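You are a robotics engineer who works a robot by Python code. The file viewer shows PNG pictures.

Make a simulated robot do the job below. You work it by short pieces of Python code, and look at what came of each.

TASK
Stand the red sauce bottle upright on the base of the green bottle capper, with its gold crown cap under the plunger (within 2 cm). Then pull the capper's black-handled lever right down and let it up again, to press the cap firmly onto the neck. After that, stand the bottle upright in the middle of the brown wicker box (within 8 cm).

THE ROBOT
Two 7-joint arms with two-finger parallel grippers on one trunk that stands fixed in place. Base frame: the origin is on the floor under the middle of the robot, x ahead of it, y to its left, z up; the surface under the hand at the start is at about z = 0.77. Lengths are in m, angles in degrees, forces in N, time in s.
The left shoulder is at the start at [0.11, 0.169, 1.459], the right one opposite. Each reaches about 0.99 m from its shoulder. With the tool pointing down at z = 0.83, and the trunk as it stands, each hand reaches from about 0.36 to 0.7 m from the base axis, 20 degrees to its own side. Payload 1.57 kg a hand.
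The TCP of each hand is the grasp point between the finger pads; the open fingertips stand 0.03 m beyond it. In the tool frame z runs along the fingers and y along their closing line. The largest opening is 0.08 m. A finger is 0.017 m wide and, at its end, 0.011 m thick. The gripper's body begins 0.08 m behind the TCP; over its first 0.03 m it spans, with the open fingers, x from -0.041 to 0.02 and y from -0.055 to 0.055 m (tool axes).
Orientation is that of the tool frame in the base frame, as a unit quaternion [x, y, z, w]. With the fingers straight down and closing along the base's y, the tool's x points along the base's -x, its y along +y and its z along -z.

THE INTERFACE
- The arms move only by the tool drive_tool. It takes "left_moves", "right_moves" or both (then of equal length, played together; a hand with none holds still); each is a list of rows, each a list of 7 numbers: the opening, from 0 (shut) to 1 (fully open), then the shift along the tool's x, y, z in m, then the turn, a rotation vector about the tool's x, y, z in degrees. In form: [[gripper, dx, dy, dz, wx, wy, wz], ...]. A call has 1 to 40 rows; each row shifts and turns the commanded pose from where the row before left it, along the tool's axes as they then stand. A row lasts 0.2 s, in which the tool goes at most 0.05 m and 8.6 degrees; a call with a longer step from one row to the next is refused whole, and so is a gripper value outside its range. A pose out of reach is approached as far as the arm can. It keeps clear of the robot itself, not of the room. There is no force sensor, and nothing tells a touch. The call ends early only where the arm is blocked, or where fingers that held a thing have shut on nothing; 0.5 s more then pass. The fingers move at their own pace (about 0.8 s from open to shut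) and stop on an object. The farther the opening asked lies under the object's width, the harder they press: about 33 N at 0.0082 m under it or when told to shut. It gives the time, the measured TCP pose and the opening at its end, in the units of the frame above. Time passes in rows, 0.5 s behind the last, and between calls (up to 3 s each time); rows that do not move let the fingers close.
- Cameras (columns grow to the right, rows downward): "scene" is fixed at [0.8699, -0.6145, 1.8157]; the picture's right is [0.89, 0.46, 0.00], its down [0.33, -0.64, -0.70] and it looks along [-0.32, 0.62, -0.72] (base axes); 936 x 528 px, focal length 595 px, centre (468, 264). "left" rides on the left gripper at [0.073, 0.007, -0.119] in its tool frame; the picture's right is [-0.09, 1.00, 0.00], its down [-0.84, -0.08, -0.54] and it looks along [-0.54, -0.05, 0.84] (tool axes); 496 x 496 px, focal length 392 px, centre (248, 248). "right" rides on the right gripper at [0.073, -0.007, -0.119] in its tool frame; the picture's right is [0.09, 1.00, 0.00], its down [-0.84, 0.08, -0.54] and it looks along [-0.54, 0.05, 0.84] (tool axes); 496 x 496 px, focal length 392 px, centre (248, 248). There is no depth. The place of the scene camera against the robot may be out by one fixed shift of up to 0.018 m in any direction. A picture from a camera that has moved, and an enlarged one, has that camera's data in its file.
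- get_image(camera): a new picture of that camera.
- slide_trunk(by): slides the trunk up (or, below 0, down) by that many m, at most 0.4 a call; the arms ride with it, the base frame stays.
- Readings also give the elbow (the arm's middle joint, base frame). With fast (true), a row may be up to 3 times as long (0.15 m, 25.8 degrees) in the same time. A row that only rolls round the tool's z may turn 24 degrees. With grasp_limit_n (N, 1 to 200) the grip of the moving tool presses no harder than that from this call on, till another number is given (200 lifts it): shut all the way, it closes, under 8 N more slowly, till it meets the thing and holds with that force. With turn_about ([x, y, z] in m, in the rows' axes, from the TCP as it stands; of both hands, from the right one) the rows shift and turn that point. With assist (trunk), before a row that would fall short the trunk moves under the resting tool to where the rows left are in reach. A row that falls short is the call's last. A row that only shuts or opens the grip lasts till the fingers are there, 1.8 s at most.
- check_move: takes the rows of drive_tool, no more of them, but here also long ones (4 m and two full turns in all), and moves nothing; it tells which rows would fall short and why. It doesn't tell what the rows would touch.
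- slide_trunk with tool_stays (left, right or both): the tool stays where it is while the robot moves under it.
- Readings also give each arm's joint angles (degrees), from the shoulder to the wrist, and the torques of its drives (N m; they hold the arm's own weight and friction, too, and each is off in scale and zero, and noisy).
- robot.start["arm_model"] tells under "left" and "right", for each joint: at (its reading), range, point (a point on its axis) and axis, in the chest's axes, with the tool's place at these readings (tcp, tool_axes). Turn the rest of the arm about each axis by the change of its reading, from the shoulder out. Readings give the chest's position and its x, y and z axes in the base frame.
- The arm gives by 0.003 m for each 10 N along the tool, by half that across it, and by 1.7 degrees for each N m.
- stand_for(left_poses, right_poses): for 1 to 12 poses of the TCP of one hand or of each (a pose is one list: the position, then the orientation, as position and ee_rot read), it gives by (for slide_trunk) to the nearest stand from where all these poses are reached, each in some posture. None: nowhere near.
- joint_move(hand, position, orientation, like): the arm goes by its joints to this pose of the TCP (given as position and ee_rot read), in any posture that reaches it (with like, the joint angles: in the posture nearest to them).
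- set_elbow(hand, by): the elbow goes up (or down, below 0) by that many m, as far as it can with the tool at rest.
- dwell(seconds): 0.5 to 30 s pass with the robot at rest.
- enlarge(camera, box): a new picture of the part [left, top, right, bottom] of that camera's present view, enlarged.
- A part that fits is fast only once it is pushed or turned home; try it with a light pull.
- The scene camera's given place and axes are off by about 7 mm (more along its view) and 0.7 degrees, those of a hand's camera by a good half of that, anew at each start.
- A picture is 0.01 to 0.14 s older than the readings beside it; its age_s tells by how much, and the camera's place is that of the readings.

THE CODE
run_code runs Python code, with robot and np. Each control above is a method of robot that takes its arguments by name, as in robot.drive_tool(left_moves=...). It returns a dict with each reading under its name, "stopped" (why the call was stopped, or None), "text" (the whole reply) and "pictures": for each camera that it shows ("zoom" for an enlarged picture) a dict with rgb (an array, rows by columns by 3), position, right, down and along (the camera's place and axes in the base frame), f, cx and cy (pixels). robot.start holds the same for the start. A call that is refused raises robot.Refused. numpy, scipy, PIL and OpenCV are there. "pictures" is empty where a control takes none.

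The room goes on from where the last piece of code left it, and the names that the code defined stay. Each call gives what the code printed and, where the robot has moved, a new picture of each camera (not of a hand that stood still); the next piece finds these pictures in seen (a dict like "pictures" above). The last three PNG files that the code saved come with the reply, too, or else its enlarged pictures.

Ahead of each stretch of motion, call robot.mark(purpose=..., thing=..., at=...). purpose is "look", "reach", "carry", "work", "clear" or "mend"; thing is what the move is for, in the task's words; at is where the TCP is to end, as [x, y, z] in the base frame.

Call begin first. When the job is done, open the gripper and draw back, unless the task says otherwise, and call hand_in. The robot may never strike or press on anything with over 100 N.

Request:
begin()

```text
The code runs in /workdir/runs/start0.
clock: 0.0
left_position: [0.6555, 0.1697, 1.1866]
left_ee_rot: [0.0, 1.0, 0.0, -0.002]
left_finger_gap: 0.0803
left_joint angles: [48.6, 35.7, -30.5, 5.4, 17.1, -39.6, 19.7]
left_joint torques: [0.7, 13.18, 4.59, 3.28, 0.07, -0.18, 0.11]
left_elbow: [0.4707, 0.2333, 1.4043]
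right_position: [0.6385, -0.0341, 1.1871]
right_ee_rot: [0.0, 1.0, 0.0, -0.002]
right_finger_gap: 0.0802
right_joint angles: [34.9, 36.9, -30.7, 4.3, 20.2, -38.6, 34.0]
right_joint torques: [0.12, 8.79, 2.42, 2.63, 0.02, -0.06, -0.06]
right_elbow: [0.4738, -0.1412, 1.4118]
trunk travel left (down, up): [-0.773, 0.117]
chest position: [0.0051, 0.0001, 1.3739]
chest axes: [[1.0, 0.0, -0.0034], [0.0, 1.0, -0.0003], [0.0034, 0.0003, 1.0]]
at 0 s; pictures: scene, right, left
```

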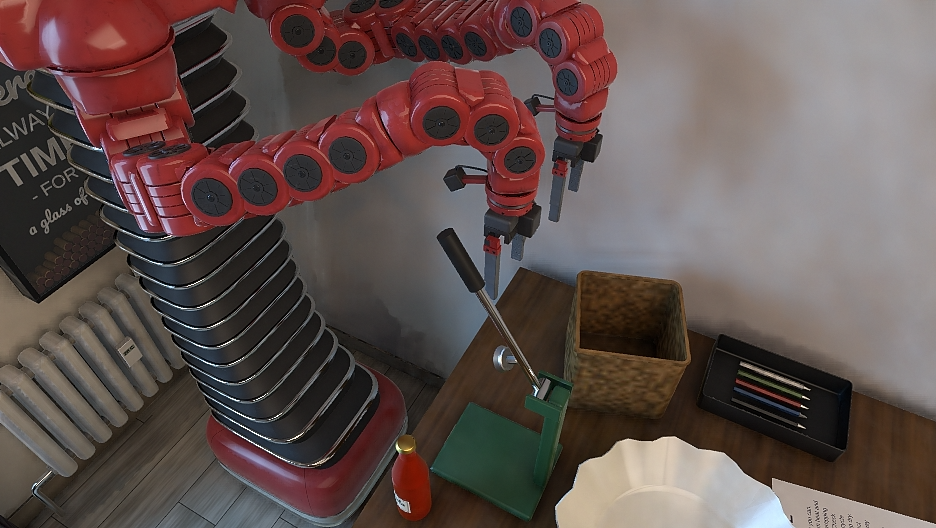

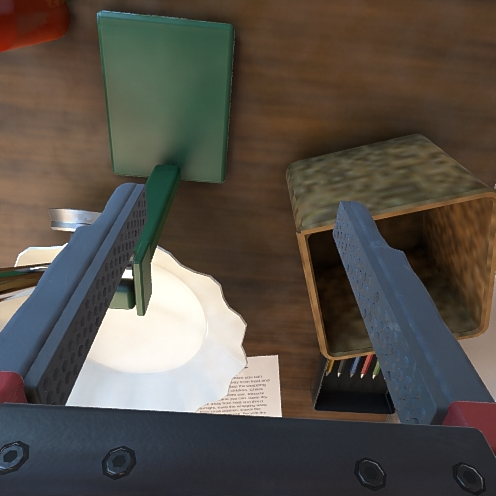

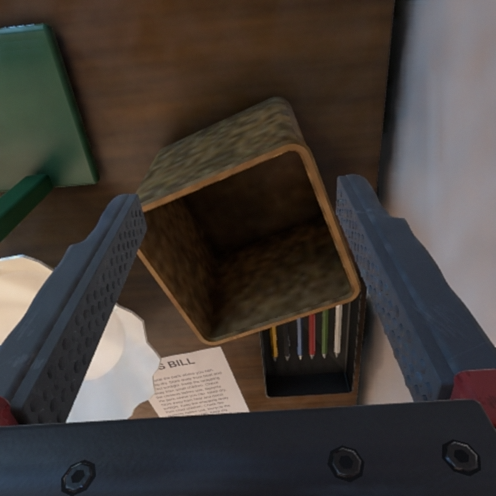

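```python
import json
print(robot.start.keys())
print(robot.start['text'])
print(json.dumps(robot.start['arm_model'], default=lambda o: np.round(o,4).tolist()))
for k,v in robot.start['pictures'].items():
    print(k,{a:(b if a!='rgb' else b.shape) for a,b in v.items()})
S0=robot.start['pictures']
z1=robot.enlarge(camera='scene',box=[400,210,620,430])['pictures']['zoom']
z2=robot.enlarge(camera='scene',box=[370,380,590,528])['pictures']['zoom']
z3=robot.enlarge(camera='scene',box=[540,250,720,430])['pictures']['zoom']
print({a:(b if a!='rgb' else b.shape) for a,b in z1.items()})
```

```text
dict_keys(['stopped', 'text', 'clock', 'left_position', 'left_ee_rot', 'left_finger_gap', 'left_joint angles', 'left_joint torques', 'left_elbow', 'right_position', 'right_ee_rot', 'right_finger_gap', 'right_joint angles', 'right_joint torques', 'right_elbow', 'trunk travel left (down, up)', 'chest position', 'chest axes', 'pictures', 'arm_model'])
clock: 0.0
left_position: [0.6555, 0.1697, 1.1866]
left_ee_rot: [0.0, 1.0, 0.0, -0.002]
left_finger_gap: 0.0803
left_joint angles: [48.6, 35.7, -30.5, 5.4, 17.1, -39.6, 19.7]
left_joint torques: [0.7, 13.18, 4.59, 3.28, 0.07, -0.18, 0.11]
left_elbow: [0.4707, 0.2333, 1.4043]
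right_position: [0.6385, -0.0341, 1.1871]
right_ee_rot: [0.0, 1.0, 0.0, -0.002]
right_finger_gap: 0.0802
right_joint angles: [34.9, 36.9, -30.7, 4.3, 20.2, -38.6, 34.0]
right_joint torques: [0.12, 8.79, 2.42, 2.63, 0.02, -0.06, -0.06]
right_elbow: [0.4738, -0.1412, 1.4118]
trunk travel left (down, up): [-0.773, 0.117]
chest position: [0.0051, 0.0001, 1.3739]
chest axes: [[1.0, 0.0, -0.0034], [0.0, 1.0, -0.0003], [0.0034, 0.0003, 1.0]]
{"left": {"at": [48.61, 35.72, -30.47, 5.39, 17.11, -39.61, 19.69], "range": [[-141.0, 141.0], [-24.0, 37.0], [-36.0, 36.0], [-17.0, 37.0], [-164.0, 164.0], [-39.0, 39.0], [-172.0, 172.0]], "point": [[0.105, 0.1689, 0.086], [0.1639, 0.2351, -0.0639], [0.2534, 0.2926, -0.0319], [0.4652, 0.2334, 0.0321], [0.5125, 0.2164, 0.0601], [0.6455, 0.1689, 0.0321], [0.6458, 0.1689, -0.0279]], "axis": [[-0.0034, -0.0003, 1.0], [2.2508, -1.9834, 0.007], [-0.3965, -0.4432, 1.9095], [-0.7475, -3.7907, -1.0351], [-0.8219, 0.2951, -0.4872], [-1.0106, -2.8246, -0.006], [-0.0058, 0.0, 1.0]], "slides": [false, false, false, false, false, false, false], "tcp": [0.6467, 0.1689, -0.1829], "tool_axes": [[-1.0, 0.0, -0.0058], [0.0, 1.0, 0.0], [0.0058, 0.0, -1.0]]}, "right": {"at": [34.88, 36.93, -30.69, 4.3, 20.24, -38.64, 34.04], "range": [[-141.0, 141.0], [-24.0, 37.0], [-36.0, 36.0], [-17.0, 37.0], [-164.0, 164.0], [-39.0, 39.0], [-172.0, 172.0]], "point": [[0.105, -0.1699, 0.0859], [0.1793, -0.2212, -0.0609], [0.2781, -0.2544, -0.0226], [0.4686, -0.1434, 0.041], [0.5114, -0.1144, 0.0664], [0.6286, -0.0353, 0.0333], [0.6289, -0.0353, -0.0267]], "axis": [[0.0034, 0.0003, -1.0], [-1.7157, -2.461, -0.0067], [0.589, -0.4056, -1.8678], [1.5926, -3.4493, 1.2512], [0.7429, 0.5032, 0.4415], [1.6792, -2.486, 0.0076], [0.0056, 0.0007, -1.0]], "slides": [false, false, false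, false, false, false, false], "tcp": [0.6298, -0.0352, -0.1817], "tool_axes": [[-1.0, 0.0, -0.0056], [0.0, 1.0, 0.0007], [0.0056, 0.0007, -1.0]]}}
scene {'position': array([ 0.8699, -0.6145,  1.8157]), 'right': array([0.8868, 0.4621, 0.    ]), 'down': array([ 0.331 , -0.6352, -0.6978]), 'along': array([-0.3224,  0.6189, -0.7163]), 'f': 595.0, 'cx': 468.0, 'cy': 264.0, 'age_s': 0.088, 'rgb': (528, 936, 3)}
right {'position': array([ 0.5639, -0.0415,  1.3056]), 'right': array([-0.0932,  0.9956, -0.    ]), 'down': array([0.8379, 0.0785, 0.5401]), 'along': array([ 0.5378,  0.0503, -0.8416]), 'f': 392.2, 'cx': 248.0, 'cy': 248.0, 'age_s': 0.023, 'rgb': (496, 496, 3)}
left {'position': array([0.5817, 0.1757, 1.3048]), 'right': array([ 0.0929,  0.9957, -0.0018]), 'down': array([ 0.8377, -0.0771,  0.5407]), 'along': array([ 0.5382, -0.0517, -0.8412]), 'f': 392.2, 'cx': 248.0, 'cy': 248.0, 'age_s': 0.014, 'rgb': (496, 496, 3)}
{'position': array([ 0.8699, -0.6145,  1.8157]), 'right': array([0.8868, 0.4621, 0.    ]), 'down': array([ 0.331 , -0.6352, -0.6978]), 'along': array([-0.3224,  0.6189, -0.7163]), 'f': 1428.0, 'cx': 367.2, 'cy': 129.6, 'age_s': 0.088, 'rgb': (528, 936, 3)}
at 0 s; pictures: 002_zoom.png, 003_zoom.png, 004_zoom.png
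```

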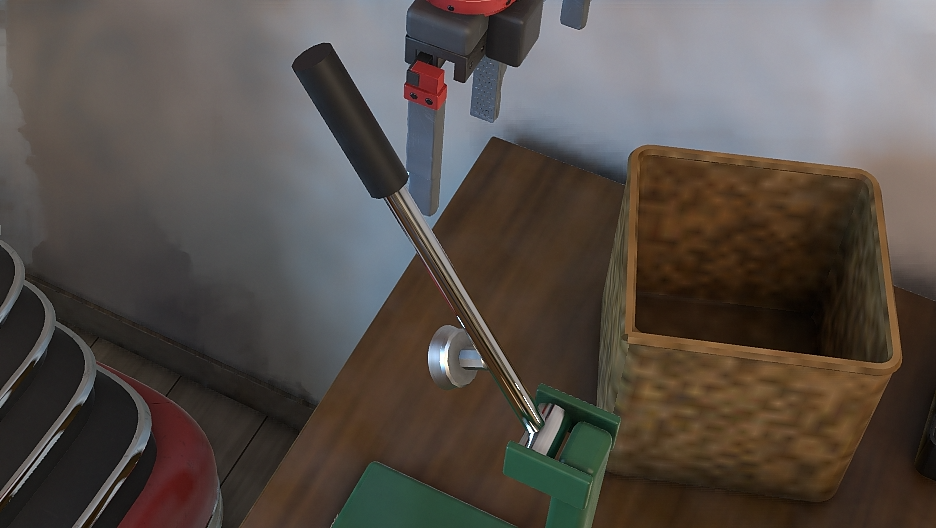

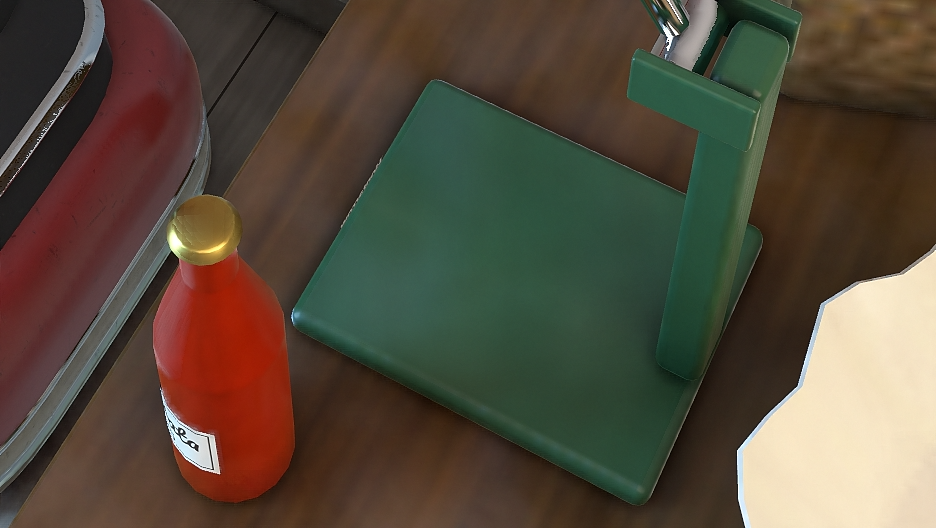

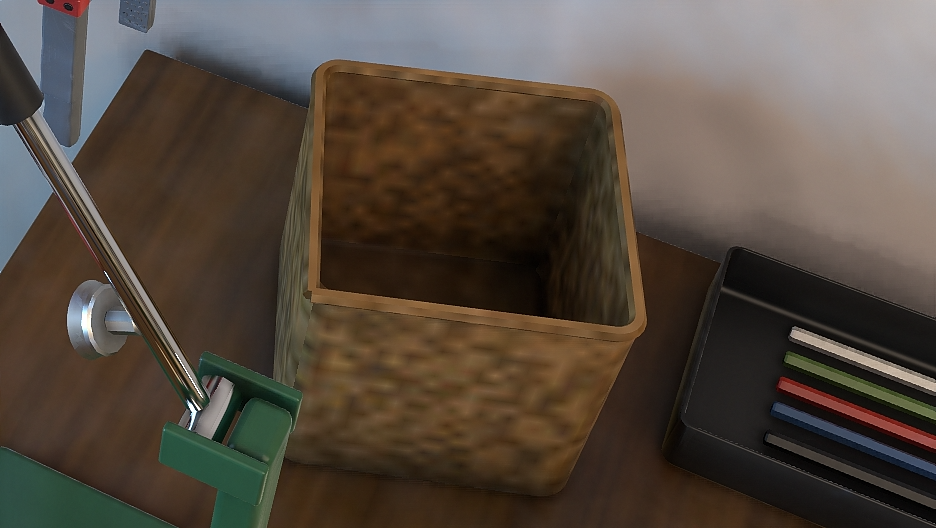

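```python
from PIL import Image, ImageDraw
from scipy.spatial.transform import Rotation as R
def ray(c,u,v):
    d=np.array(c['along'])+np.array(c['right'])*(u-c['cx'])/c['f']+np.array(c['down'])*(v-c['cy'])/c['f']
    return np.array(c['position']),d/np.linalg.norm(d)
def onz(c,u,v,z):
    p,d=ray(c,u,v); return p+d*(z-p[2])/d[2]
def proj(c,P):
    q=np.array(P)-c['position']; a=q@c['along']
    return np.array([c['cx']+c['f']*(q@c['right'])/a,c['cy']+c['f']*(q@c['down'])/a])
def tri(*obs):
    A=np.zeros((3,3));b=np.zeros(3);rs=[]
    for c,u,v in obs:
        p,d=ray(c,u,v);M=np.eye(3)-np.outer(d,d);A+=M;b+=M@p;rs.append((p,M))
    X=np.linalg.solve(A,b)
    return X,[round(float(np.linalg.norm(M@(X-p))),4) for p,M in rs]
z4=robot.enlarge(camera='scene',box=[480,330,600,440])['pictures']['zoom']
z5=robot.enlarge(camera='right',box=[0,150,200,350])['pictures']['zoom']
z6=robot.enlarge(camera='right',box=[0,0,250,250])['pictures']['zoom']
for z in (z4,z5,z6): print(z['f'],z['cx'],z['cy'],z['rgb'].shape)
```

```text
2856.0 122.4 -316.8 (528, 936, 3)
972.5 615.0 243.0 (496, 496, 3)
778.0 492.0 492.0 (496, 496, 3)
at 0 s; pictures: 005_zoom.png, 006_zoom.png, 007_zoom.png
```

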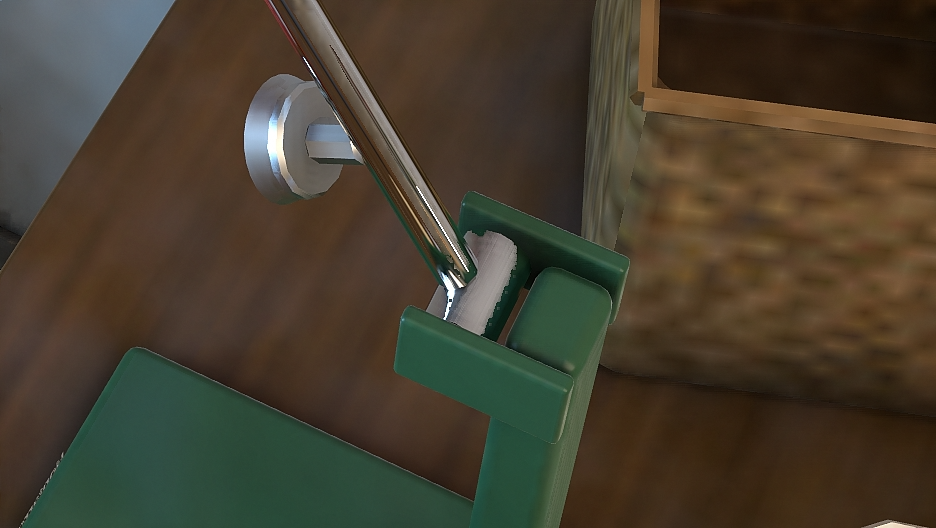

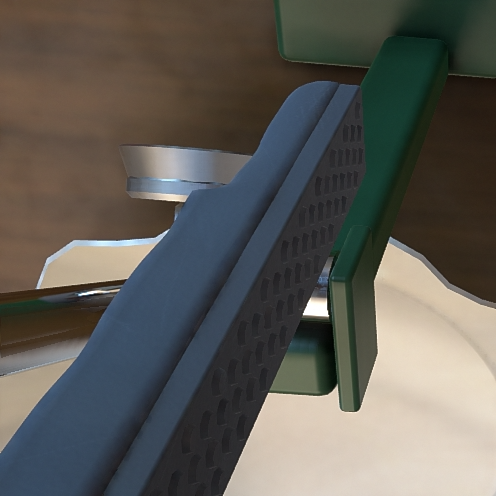

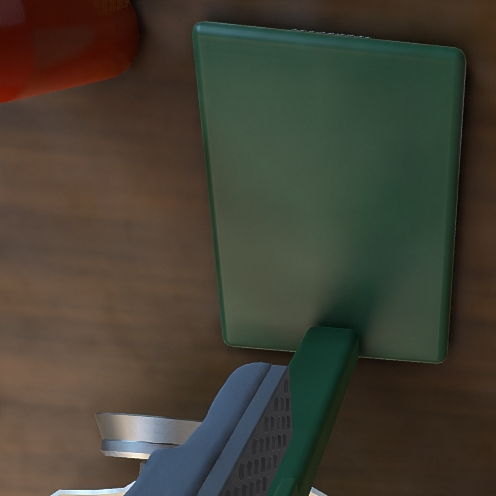

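```python
np.set_printoptions(precision=4,suppress=True)
sc,rc,lc=S0['scene'],S0['right'],S0['left']
print('A',tri((z2,435,80),(z6,466,48)),tri((z2,435,80),(lc,50,24)),tri((z6,466,48),(lc,50,24)))
print('B',tri((z2,292,315),(z6,194,23)))
print('C',tri((z2,645,495),(z6,224,345)))
print('D',tri((z2,762,228),(z6,446,362)),tri((z2,762,228),(lc,98,184)),tri((z6,446,362),(lc,98,184)))
# cheek +y top corners
print('cheek +y top far',tri((z4,629,259),(z5,350,410)))
print('cheek +y top near',tri((z4,469,192),(z5,340,275)))
# box rim
for n,a,b,c in [('near+y',(318,62),(303,143),(497,187)),('far+y',(615,92),(361,298),(487,338)),('far-y',(645,338),(207,346),(325,361)),('near-y',(310,298),(137,207),(298,231))]:
    print(n,tri((z3,*a),(lc,*b)),tri((z3,*a),(rc,*c)),tri((lc,*b),(rc,*c)))
z7=robot.enlarge(camera='left',box=[0,0,250,250])['pictures']['zoom']
z8=robot.enlarge(camera='left',box=[120,80,400,360])['pictures']['zoom']
z9=robot.enlarge(camera='scene',box=[420,130,620,310])['pictures']['zoom']
```

```text
A (array([ 0.5893, -0.056 ,  0.7824]), [0.0037, 0.0037]) (array([ 0.5867, -0.0571,  0.7813]), [0.0009, 0.0009]) (array([ 0.5898, -0.0537,  0.7888]), [0.0023, 0.0023])
B (array([ 0.5898, -0.2121,  0.7863]), [0.005, 0.005])
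C (array([ 0.7842, -0.2122,  0.7901]), [0.0052, 0.0052])
D (array([ 0.783 , -0.0568,  0.7894]), [0.0051, 0.0051]) (array([ 0.7822, -0.0589,  0.7885]), [0.0031, 0.0031]) (array([ 0.782 , -0.0532,  0.7991]), [0.001, 0.001])
cheek +y top far (array([ 0.7861, -0.11  ,  1.0663]), [0.0038, 0.0038])
cheek +y top near (array([ 0.7331, -0.1101,  1.0656]), [0.0035, 0.0035])
near+y (array([0.6921, 0.2114, 0.9609]), [0.004, 0.004]) (array([0.6907, 0.2024, 0.9677]), [0.0006, 0.0006]) (array([0.6978, 0.2146, 0.9521]), [0.0008, 0.0008])
far+y (array([0.8751, 0.2731, 0.9642]), [0.0025, 0.0025]) (array([0.8741, 0.2672, 0.972 ]), [0.0037, 0.0037]) (array([0.8765, 0.2738, 0.9691]), [0.0023, 0.0023])
far-y (array([0.9388, 0.0889, 0.9599]), [0.0029, 0.0029]) (array([0.938 , 0.0877, 0.9644]), [0.0044, 0.0044]) (array([0.9386, 0.0912, 0.9656]), [0.0016, 0.0016])
near-y (array([0.7521, 0.0411, 0.9375]), [0.0035, 0.0035]) (array([0.7547, 0.0242, 0.9629]), [0.004, 0.004]) (array([0.7702, 0.0354, 0.925 ]), [0.0081, 0.0081])
at 0 s; pictures: 008_zoom.png, 009_zoom.png, 010_zoom.png
```

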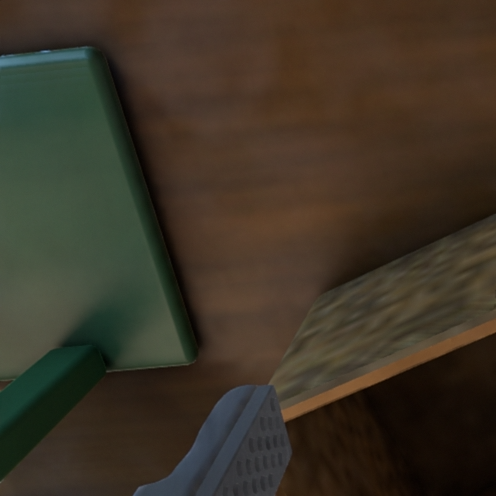

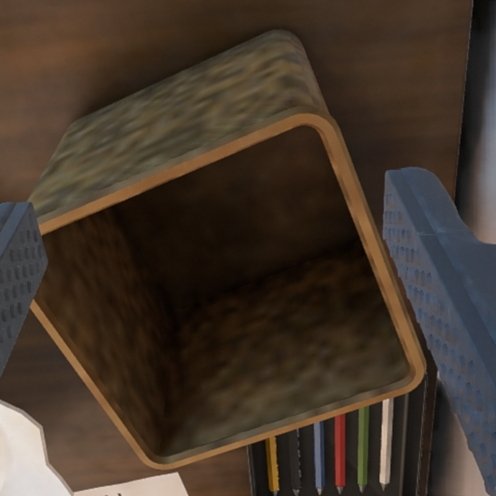

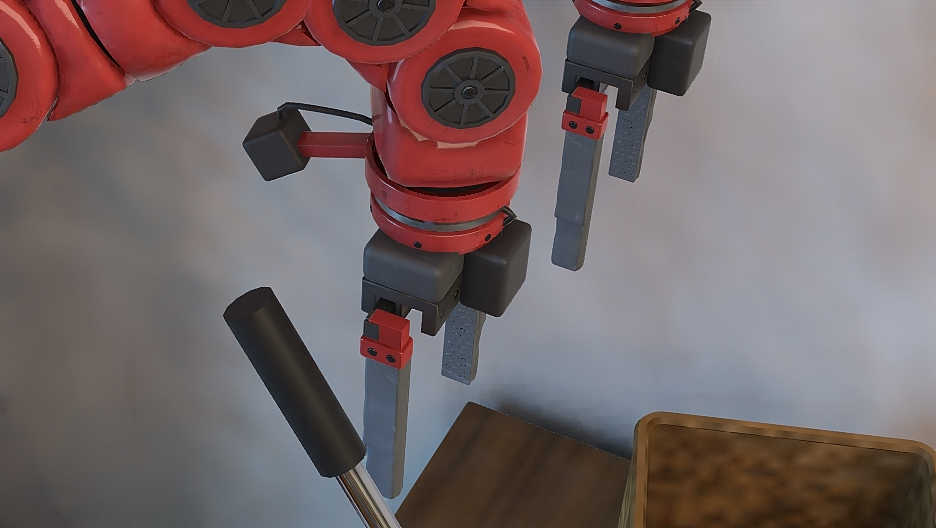

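```python
def over(c,pts,name,sc_=1,lines=()):
    im=Image.fromarray(c['rgb']).resize((c['rgb'].shape[1]*sc_,c['rgb'].shape[0]*sc_),Image.LANCZOS);d=ImageDraw.Draw(im)
    for P in pts:
        u,v=proj(c,P)*sc_; d.ellipse([u-2,v-2,u+2,v+2],outline=(255,255,0))
    for L in lines:
        d.line([tuple(proj(c,P)*sc_) for P in L],fill=(0,255,255))
    im.save(name)
def T(st,h): return np.array(st[h+'_position']),R.from_quat(st[h+'_ee_rot'])
pts=[]
for h in('left','right'):
    p,r=T(robot.start,h)
    for s in(-1,1):
        for dx in(-.0085,.0085):
            for dy in(0.04,0.051):
                pts.append(p+r.apply([dx,s*dy,0.03]))
z10=robot.enlarge(camera='scene',box=[470,200,560,310])['pictures']['zoom']
z11=robot.enlarge(camera='scene',box=[530,140,620,230])['pictures']['zoom']
over(z10,pts,'a.png');over(z11,pts,'b.png');over(rc,pts[8:],'c.png',2)
```

```text
at 0 s; pictures: a.png, b.png, c.png
```

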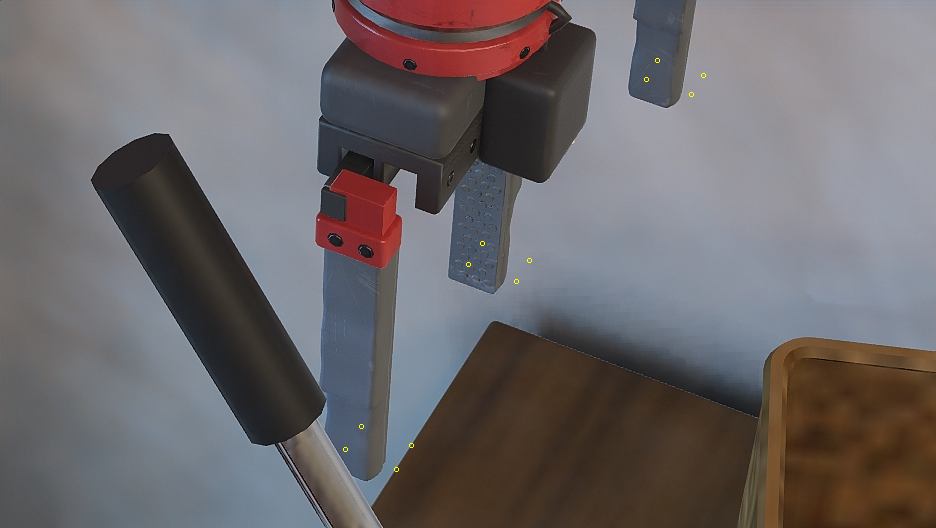

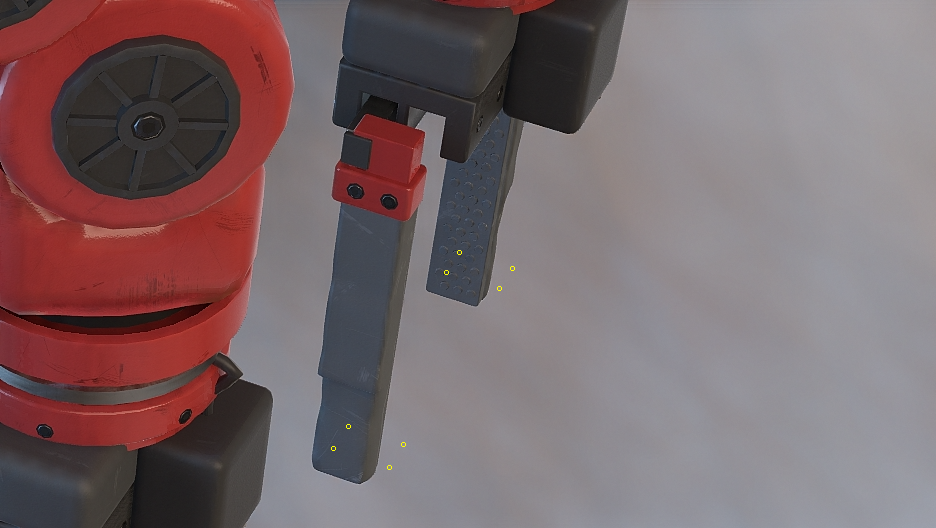

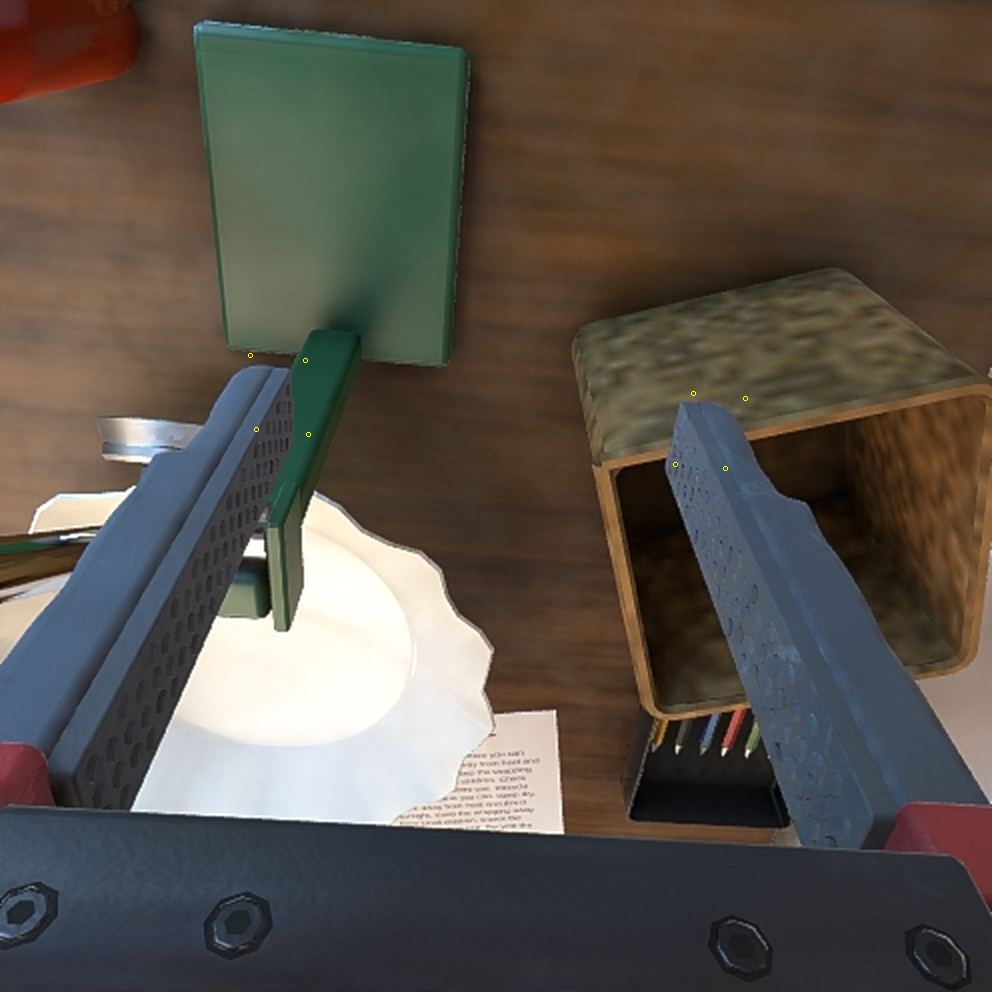

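```python
from scipy.optimize import least_squares
def adj(c,x):
    # x: dpos (cam axes), drot (cam axes, rad)
    M=np.array([c['right'],c['down'],c['along']]).T
    U,_,Vt=np.linalg.svd(M);M=U@Vt
    M2=M@R.from_rotvec(x[3:6]).as_matrix()
    o=dict(c);o['position']=np.array(c['position'])+M@x[:3];o['right'],o['down'],o['along']=M2.T
    return o
pl,rl=T(robot.start,'left');pr,rr=T(robot.start,'right')
known=[('s',z10,pr+rr.apply([.0085,.04,.03]),(448,278)),('s',z10,pr+rr.apply([-.0085,.04,.03]),(495,295)),
('s',z10,pr+rr.apply([-.0085,-.051,.03]),(374,484)),
('s',z11,pl+rl.apply([.0085,.04,.03]),(426,291)),('s',z11,pl+rl.apply([-.0085,.04,.03]),(479,307)),
('s',z11,pl+rl.apply([.0085,-.051,.03]),(312,468)),('s',z11,pl+rl.apply([-.0085,-.051,.03]),(368,486)),
('r',rc,pr+rr.apply([.0085,-.04,.03]),(146,184.5)),('r',rc,pr+rr.apply([.0085,.04,.03]),(340,201.5)),
('r',rc,pr+rr.apply([-.0085,.04,.03]),(332,235)),
('l',z7,pl+rl.apply([.0085,-.04,.03]),(274,384)),('l',z8,pl+rl.apply([.0085,.04,.03]),(385,170)),]
feat={'A':[('s',z2,434,79),('r',z6,466,50),('l',z7,96,50)],
'B':[('s',z2,291,315),('r',z6,195,25)],
'C':[('s',z2,645,493),('r',z6,224,346)],
'D':[('s',z2,763,228),('r',z6,446,363),('l',z7,194,364)],
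'ch_far':[('s',z4,629,258),('r',z5,358,412)],
'ch_near':[('s',z4,469,190),('r',z5,350,275)],
'b1':[('s',z3,318,64),('l',z8,328,117)],
'b2':[('s',z3,612,94),('l',z8,422,387),('r',rc,486,334)],
'b3':[('s',z3,641,336),('l',z8,150,467),('r',rc,326,359)],
'b4':[('s',z3,309,298),('r',rc,298,231)],
'paper':[('s',sc,771.5,478),('r',rc,278,355),('l',lc,219,347)],
}
names=list(feat)
def unpack(x): return {'s':x[0:6],'r':x[6:12],'l':x[12:18]},{n:x[18+3*i:21+3*i] for i,n in enumerate(names)}
def res(x):
    C,P=unpack(x);r=[]
    r+=list(C['s'][:3]/0.009)+list(C['s'][3:]/np.radians(.45))
    for k in'rl': r+=list(C[k][:3]/0.0025)+list(C[k][3:]/np.radians(.25))
    for k,c,X,uv in known:
        s=(0.0008 if k=='s' else 0.004)*c['f']
        r+=list((proj(adj(c,C[k]),X)-uv)/s)
    for n,o in feat.items():
        for k,c,u,v in o:
            r+=list((proj(adj(c,C[k]),P[n])-(u,v))/((0.0012 if k=='s' else 0.0025)*c['f']*(1.7 if n[0]=='b' else 1)))
    for g in(['A','B','C','D'],['ch_far','ch_near'],['b1','b2','b3','b4']):
        m=np.mean([P[n][2] for n in g]); r+=[(P[n][2]-m)/0.001 for n in g]
    return np.array(r)
x0=np.concatenate([np.zeros(18)]+[tri(*[(c,u,v) for k,c,u,v in feat[n]])[0] for n in names])
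sol=least_squares(res,x0,x_scale=0.01);CC,PP=unpack(sol.x)
print(sol.cost,len(sol.fun));print(CC)
for n in names:print(n,PP[n])
A=lambda c,k='s':adj(c,CC[k])
```

```text
11.561546117382884 106
{'s': array([ 0.0036, -0.0002,  0.003 ,  0.0044,  0.0035, -0.0047]), 'r': array([ 0.0024, -0.0013, -0.0004,  0.0018,  0.0007,  0.0031]), 'l': array([ 0.0044,  0.0004,  0.0018,  0.0008,  0.0027, -0.0032])}
A [ 0.5908 -0.0504  0.7898]
B [ 0.5916 -0.205   0.7901]
C [ 0.785  -0.2052  0.7907]
D [ 0.7849 -0.0505  0.7904]
ch_far [ 0.7879 -0.103   1.0652]
ch_near [ 0.734  -0.1027  1.0647]
b1 [0.6971 0.2191 0.9634]
b2 [0.8772 0.2782 0.9637]
b3 [0.9373 0.095  0.9631]
b4 [0.7557 0.0299 0.9633]
paper [1.144  0.0739 0.7718]
at 0 s; pictures: none, as the robot has not moved
```

```python
def ony(c,u,v,y):
    p,d=ray(c,u,v); return p+d*(y-p[1])/d[1]
Y=-0.128
print('cheek -y top',onz(A(z4),408,306,1.065),onz(A(z4),573,380,1.065), 'bottom',ony(A(z4),394,371,-.153),ony(A(z4),558,443,-.153))
print('handle end',ony(A(z10),131,162,Y))
print('handle start',ony(A(z10),286,420,Y))
print('rod at hub',ony(A(z4),457,276,Y))
print('rod top z4',ony(A(z4),291,0,Y))
print('plunger top face',ony(A(z4),313,139,Y),'bottom face',ony(A(z4),280,139,Y))
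print('cap top', [onz(A(z2),204,223,z) for z in (.93,.95,.97,.99)])
print('bottle bottom',onz(A(z2),235,450,.771),onz(A(z2),232,502,.771))
z12=robot.enlarge(camera='scene',box=[365,428,465,528])['pictures']['zoom']
z13=robot.enlarge(camera='right',box=[0,0,100,100])['pictures']['zoom']
z14=robot.enlarge(camera='scene',box=[485,335,575,425])['pictures']['zoom']
```

```text
cheek -y top [ 0.7342 -0.1505  1.065 ] [ 0.7877 -0.151   1.065 ] bottom [ 0.7334 -0.153   1.0308] [ 0.7878 -0.153   1.0317]
handle end [ 0.5899 -0.128   1.3002]
handle start [ 0.6375 -0.128   1.2229]
rod at hub [ 0.7416 -0.128   1.0559]
rod top z4 [ 0.6796 -0.128   1.1563]
plunger top face [ 0.6903 -0.128   1.0944] bottom face [ 0.6795 -0.128   1.0873]
cap top [array([ 0.5727, -0.2418,  0.93  ]), array([ 0.5795, -0.2501,  0.95  ]), array([ 0.5862, -0.2585,  0.97  ]), array([ 0.593 , -0.2668,  0.99  ])]
bottle bottom [ 0.5961 -0.2713  0.771 ] [ 0.6078 -0.2935  0.771 ]
at 0 s; pictures: 013_zoom.png, 014_zoom.png, 015_zoom.png
```

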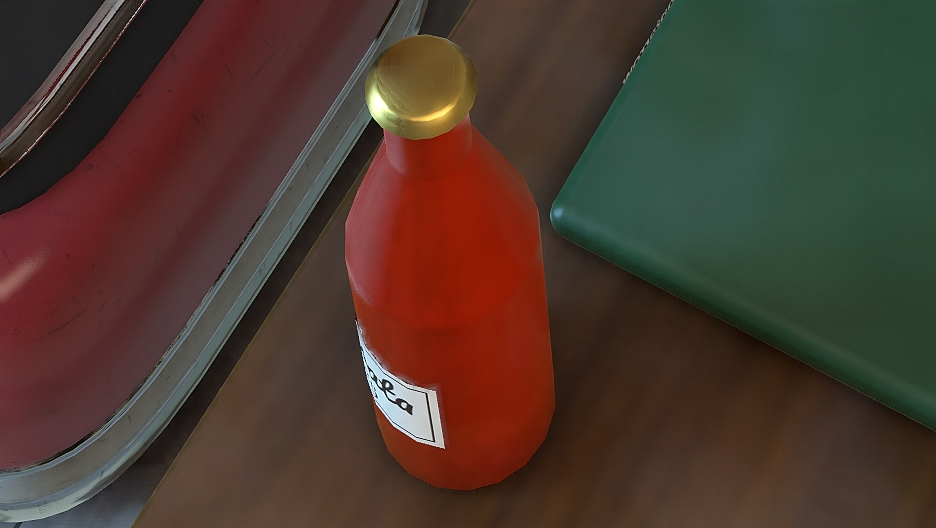

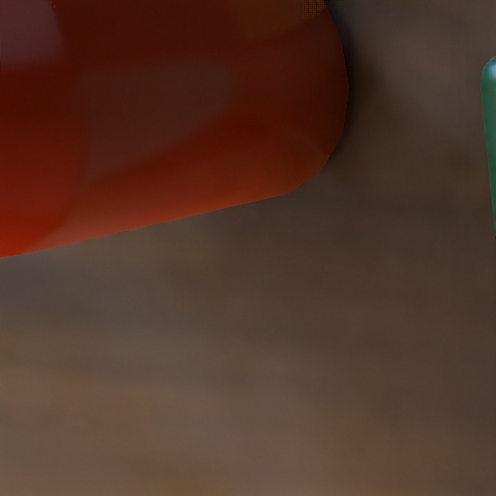

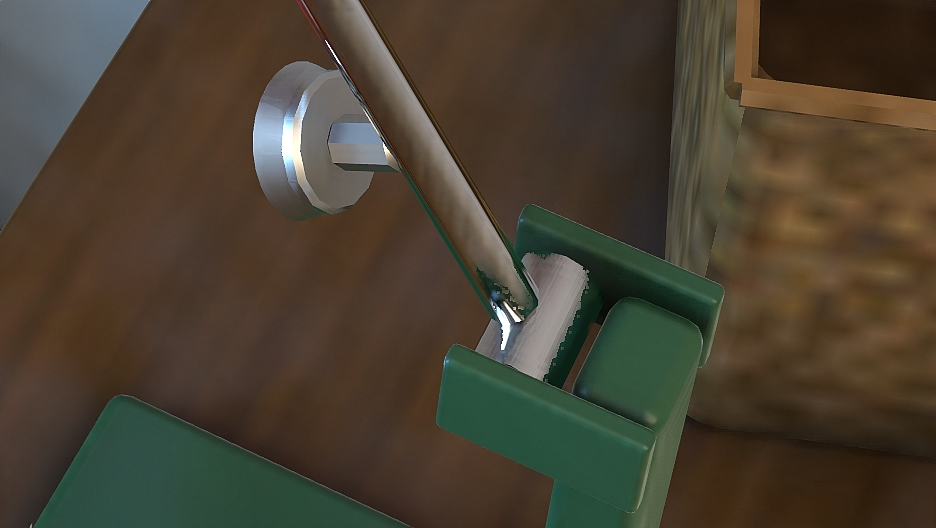

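```python
def circ(c,ax,r,n=36):
    ax=np.array(ax,float);ax/=np.linalg.norm(ax);a=np.cross(ax,[0,1,0] if abs(ax[1])<.9 else [1,0,0]);a/=np.linalg.norm(a);b=np.cross(ax,a)
    return [np.array(c)+r*(np.cos(t)*a+np.sin(t)*b) for t in np.linspace(0,2*np.pi,n+1)]
bp=[onz(A(z12),u,v,.771) for u,v in[(387,449),(409,476),(444,490),(486,487),(525,468),(546,438),(555,402)]]+[onz(A(z13,'r'),u,v,.771) for u,v in [(290,193),(322,172),(340,140),(348,95),(343,50)]]
bp=np.array(bp);print(bp)
for sub in (bp[:7],bp):
    s=least_squares(lambda x:np.hypot(sub[:,0]-x[0],sub[:,1]-x[1])-x[2],[.595,-.27,.03]);print(s.x,s.fun)
bx,by,br=s.x
L=[circ([bx,by,z],[0,0,1],r) for z,r in[(.771,br),(.90,br),(.96,.013),(.993,.014),(.985,.016)]]
over(A(z12),[],'a.png',1,L)
H=np.array([.7465,-.127,1.048]);th=np.radians(58.2);u=np.array([-np.cos(th),0,np.sin(th)]);n=np.array([-np.sin(th),0,-np.cos(th)])
L=[[H,H+.297*u],circ(H+.297*u,u,.0135),circ(H+.206*u,u,.0135),circ(H+.069*u+.0233*n,n,.018),circ(H+.069*u+.036*n,n,.02),circ(H+[0,.018,0],[0,1,0],.012),circ(H+[0,-.018,0],[0,1,0],.012)]
over(A(z14),[],'b.png',1,L);over(A(z5,'r'),[],'c.png',2,L)
```

```text
[[ 0.5792 -0.2938  0.771 ]
 [ 0.5903 -0.2979  0.771 ]
 [ 0.6028 -0.2964  0.771 ]
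 [ 0.6144 -0.2892  0.771 ]
 [ 0.6226 -0.278   0.771 ]
 [ 0.6237 -0.2663  0.771 ]
 [ 0.6204 -0.2545  0.771 ]
 [ 0.6251 -0.2615  0.771 ]
 [ 0.6198 -0.2531  0.771 ]
 [ 0.6125 -0.2477  0.771 ]
 [ 0.6028 -0.2444  0.771 ]
 [ 0.5936 -0.2442  0.771 ]]
[ 0.5941 -0.2681  0.0297] [-0.0001  0.0003 -0.0001 -0.0004  0.0004  0.     -0.0001]
[ 0.5967 -0.2703  0.0277] [ 0.0015  0.0006 -0.0009 -0.0018 -0.0007 -0.0003  0.0008  0.002   0.0012
 -0.0001 -0.001  -0.0013]
at 0 s; pictures: a.png, b.png, c.png
```

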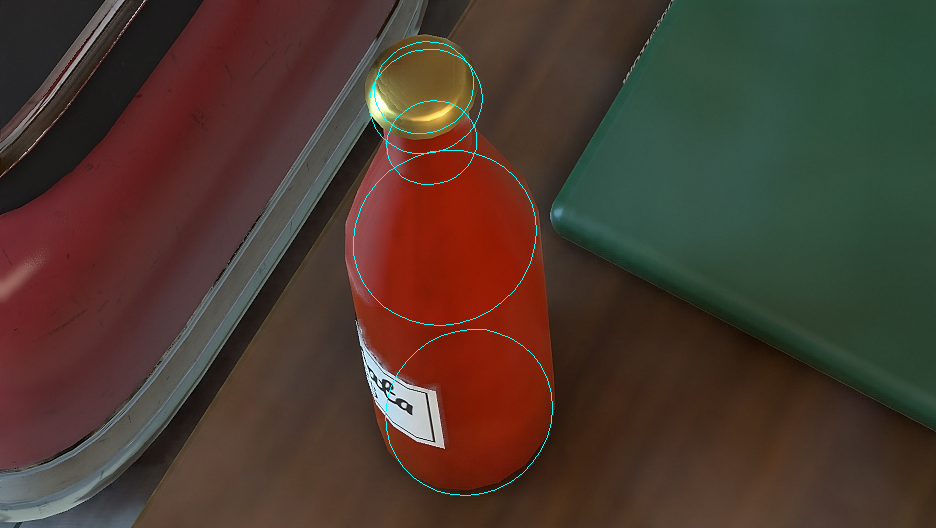

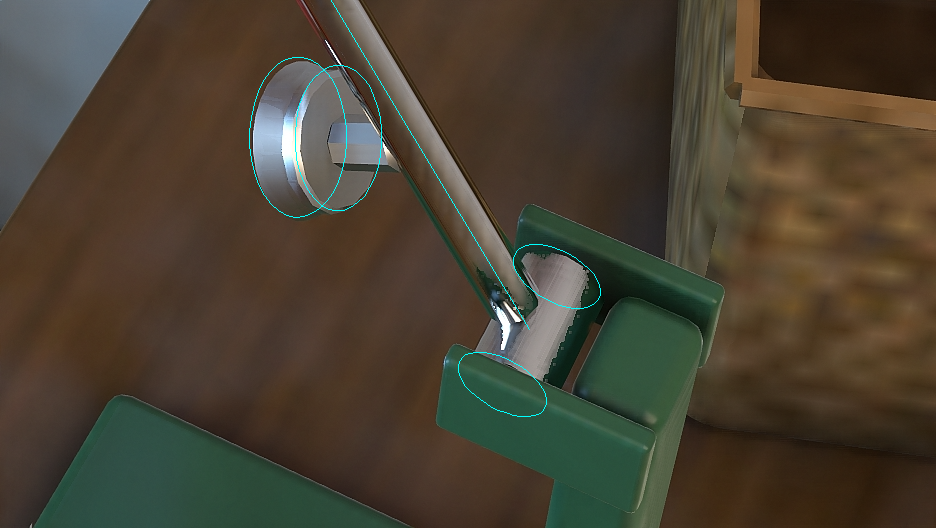

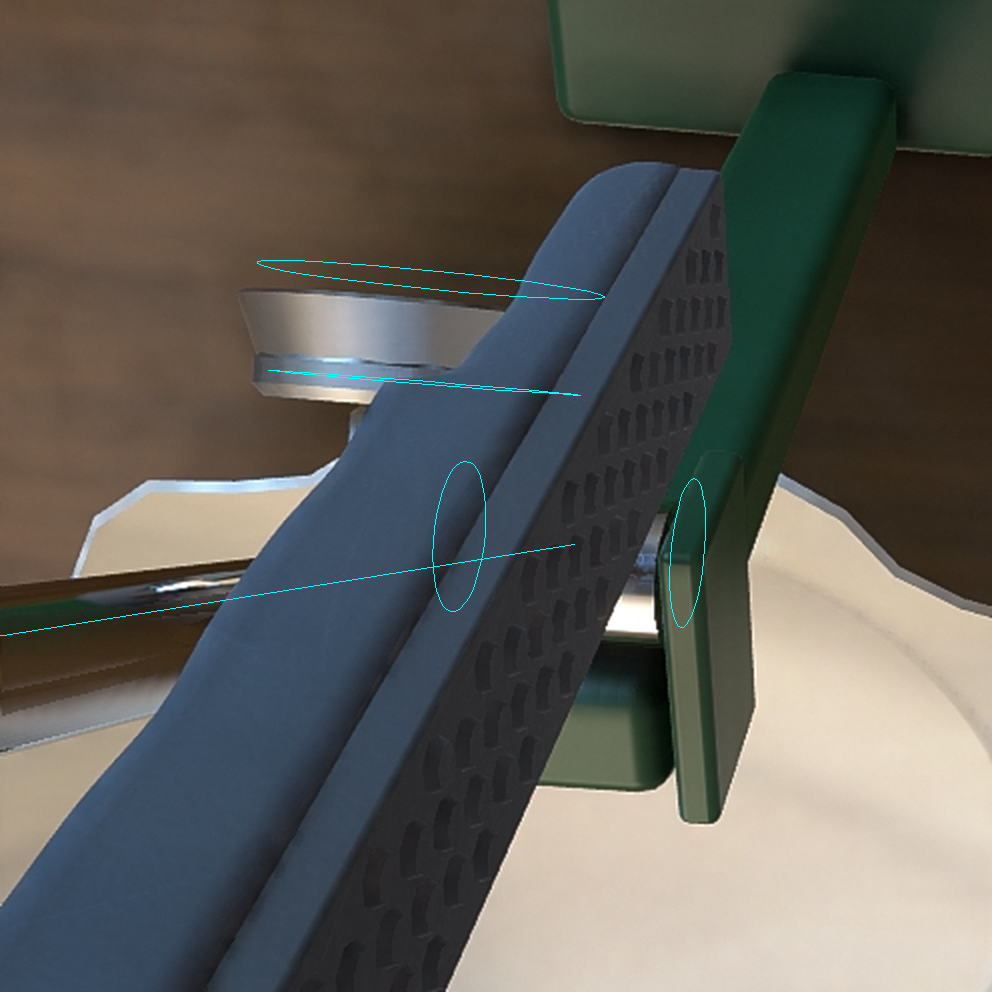

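```python
s_=A(sc)
print('table corner',onz(s_,521,267,.771),'left edge',onz(s_,700,333,.771),onz(s_,935,420,.771),'front',onz(s_,413,436,.771),onz(s_,353,527,.771))
print('wall/floor',onz(s_,340,347,0),onz(s_,440,388,0))
def Rt(az,tilt,up=False):
    az,t=np.radians([az,tilt]);z=np.array([np.cos(az)*np.cos(t),np.sin(az)*np.cos(t),-np.sin(t)]);y=np.array([-np.sin(az),np.cos(az),0])*(-1 if up else 1)
    return R.from_matrix(np.array([np.cross(y,z),y,z]).T)
def rows(p,r,poses):
    out=[]
    for g,P,Q in poses:
        out.append([float(g)]+list(map(float,r.inv().apply(np.array(P)-p)))+list(map(float,(r.inv()*Q).as_rotvec(degrees=True))));p,r=np.array(P),Q
    return out
H=np.array([.7495,-.129,1.049]);BOT=np.array([.5945,-.2685]);PL=np.array([.679,-.129]);BOX=np.mean([PP[k] for k in('b1','b2','b3','b4')],0);print(BOX)
for az,t in[(0,30),(20,30),(30,25),(45,25),(20,40)]:
    Q=Rt(az,t);z=Q.apply([0,0,1])
    W=[(1,[.47,-.1,1.1],Rt(az/2,70)),(1,np.r_[BOT,.87]-.1*z,Q),(1,np.r_[BOT,.87],Q),(1,np.r_[PL,.91],Q),(1,np.r_[PL,.89]-.13*z,Q)]
    print(az,t,robot.check_move(right_moves=rows(pr,rr,W))['text'])
    print(robot.stand_for(right_poses=[list(P)+list(Q.as_quat()) for g,P,Q in W])['text'])
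zz=robot.enlarge(camera='scene',box=[60,0,620,315])
```

```text
table corner [0.5224 0.352  0.771 ] left edge [0.9557 0.3509 0.771 ] [1.4124 0.3489 0.771 ] front [ 0.5236 -0.1576  0.771 ] [ 0.5212 -0.351   0.771 ]
wall/floor [-0.1661  0.3623  0.    ] [0.2539 0.3812 0.    ]
[0.8168 0.1555 0.9634]
0 30 right hand would fall short: row 1, 2, 3, 4, 5 (row 1: joint 3, 6 at its end (1 is at the shoulder); short by 0.181 m and 18.0 degrees; another posture of the arm reaches the last pose; with assist the robot looks for a place from which the rows are in reach)
by: None
20 30 right hand would fall short: row 1, 2, 3, 4, 5 (row 1: joint 3, 6 at its end (1 is at the shoulder); short by 0.181 m and 20.0 degrees; another posture of the arm reaches the last pose; with assist the robot looks for a place from which the rows are in reach)
by: None
30 25 right hand would fall short: row 1, 2, 3, 4, 5 (row 1: joint 3, 6 at its end (1 is at the shoulder); short by 0.181 m and 23.0 degrees; another posture of the arm reaches the last pose; with assist the robot looks for a place from which the rows are in reach)
by: None
45 25 right hand would fall short: row 1, 2, 3, 4, 5 (row 1: joint 3, 6 at its end (1 is at the shoulder); short by 0.181 m and 27.0 degrees; another posture of the arm reaches the last pose; with assist the robot looks for a place from which the rows are in reach)
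by: None
20 40 right hand would fall short: row 1, 2, 3, 4, 5 (row 1: joint 3, 6 at its end (1 is at the shoulder); short by 0.181 m and 20.0 degrees; another posture of the arm reaches the last pose; with assist the robot looks for a place from which the rows are in reach)
by: None
at 0 s; pictures: scene, 026_zoom.png
```

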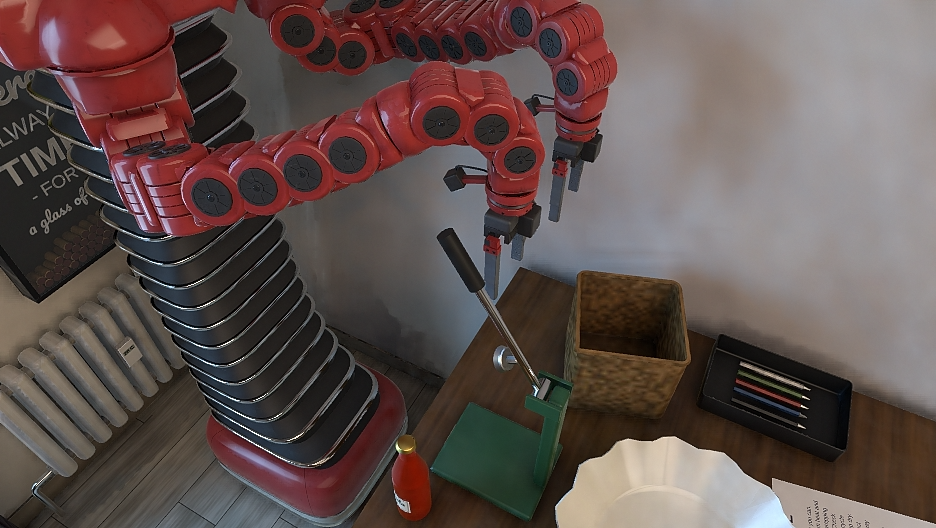

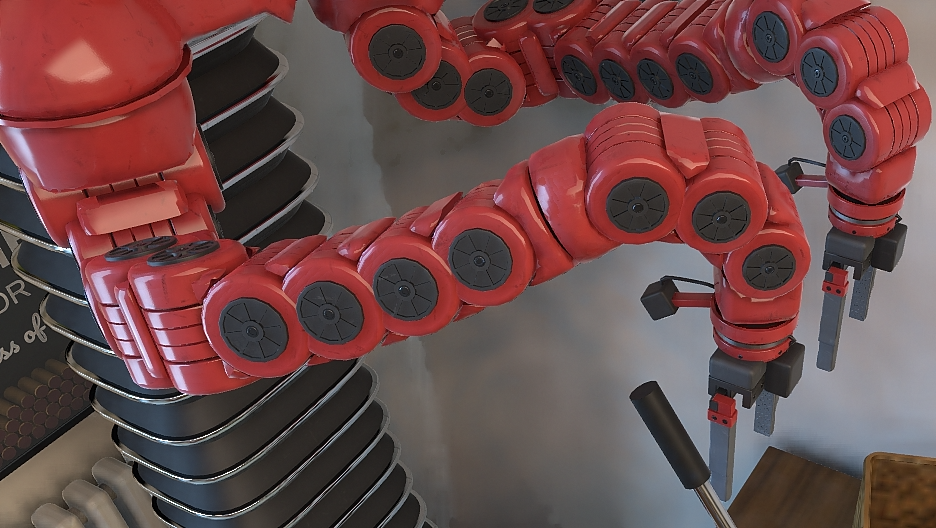

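```python
AM=robot.start['arm_model'];NS=[1,3,2,4,1,3,1]
for h in('left','right'):
    m=AM[h];q=np.radians(m['at']);P=np.array(m['point']);AX=np.array(m['axis']);AX=AX/np.linalg.norm(AX,axis=1)[:,None]
    d=np.array([0.0034,0.0003,-1.])
    for j in range(1,7):
        dv=P[j]-P[j-1]
        if NS[j]>1:
            s=sum(R.from_rotvec(AX[j]*q[j]*k).apply(d) for k in range(1,NS[j]))
            M=np.array([d,s,AX[j]]).T;x=np.linalg.solve(M,dv);print(h,j+1,x,'ax.d',AX[j]@d)
        else: print(h,j+1,dv@d,np.linalg.norm(dv-d*(dv@d)),'ax.d',AX[j]@d)
        d=R.from_rotvec(AX[j]*q[j]*NS[j]).apply(d)
    print('tcp',(np.array(m['tcp'])-P[6])@d,d)
    # axes at zero
    Rr=R.identity()
    for j in range(7):
        print('  axis0',j+1,Rr.inv().apply(AX[j]));Rr=R.from_rotvec(AX[j]*q[j]*NS[j])*Rr
    print(Rr.inv().apply(np.array(m['tool_axes'])))
ZA=zz['pictures']['zoom']
```

```text
left 2 [0.085  0.0576 0.0001] ax.d 1.923330640672292e-05
left 3 [0.0575 0.0576 0.0001] ax.d 7.06667910554693e-05
left 4 [ 0.0575  0.0576 -0.    ] ax.d 3.0510071545275513e-05
left 5 0.057535444558557136 3.442038896597218e-05 ax.d -1.0000058205584599
left 6 [ 0.0546  0.0576 -0.    ] ax.d 4.074037065884325e-05
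left 7 0.060001071880706455 5.7573125653140724e-05 ax.d -1.0000058111868269
tcp 0.15500351379313734 [ 0.006  0.    -1.   ]
  axis0 1 [-0.0034 -0.0003  1.    ]
  axis0 2 [ 0.0001 -1.     -0.0003]
  axis0 3 [1.     0.0001 0.0033]
  axis0 4 [ 0.0001 -1.     -0.0003]
  axis0 5 [-0.0035 -0.0003  1.    ]
  axis0 6 [-0.     -1.     -0.0003]
  axis0 7 [-0.0032 -0.0003  1.    ]
[[-1.      0.0001 -0.0032]
 [ 0.0001  1.      0.0003]
 [ 0.0032  0.0003 -1.    ]]
right 2 [ 0.085   0.0576 -0.0001] ax.d 4.277287618878077e-05
right 3 [0.0576 0.0575 0.    ] ax.d 0.00018417132064466304
right 4 [0.0571 0.0577 0.    ] ax.d 4.649156141929069e-05
right 5 0.05760240741087173 3.627129651259466e-05 ax.d 1.0000058207442266
right 6 [ 0.0546  0.0576 -0.    ] ax.d 4.089117102200454e-05
right 7 0.060001083785664114 4.34288021918915e-05 ax.d 1.0000058045927906
tcp 0.1550035350669183 [ 0.0054  0.0007 -1.    ]
  axis0 1 [ 0.0034  0.0003 -1.    ]
  axis0 2 [-0.     -1.     -0.0003]
  axis0 3 [-1.      0.     -0.0036]
  axis0 4 [-0.     -1.     -0.0003]
  axis0 5 [ 0.0034  0.0004 -1.    ]
  axis0 6 [-0.0001 -1.     -0.0003]
  axis0 7 [ 0.0036  0.0003 -1.    ]
[[-1.      0.     -0.0036]
 [ 0.      1.      0.0003]
 [ 0.0036  0.0003 -1.    ]]
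at 0 s; pictures: none, as the robot has not moved
```

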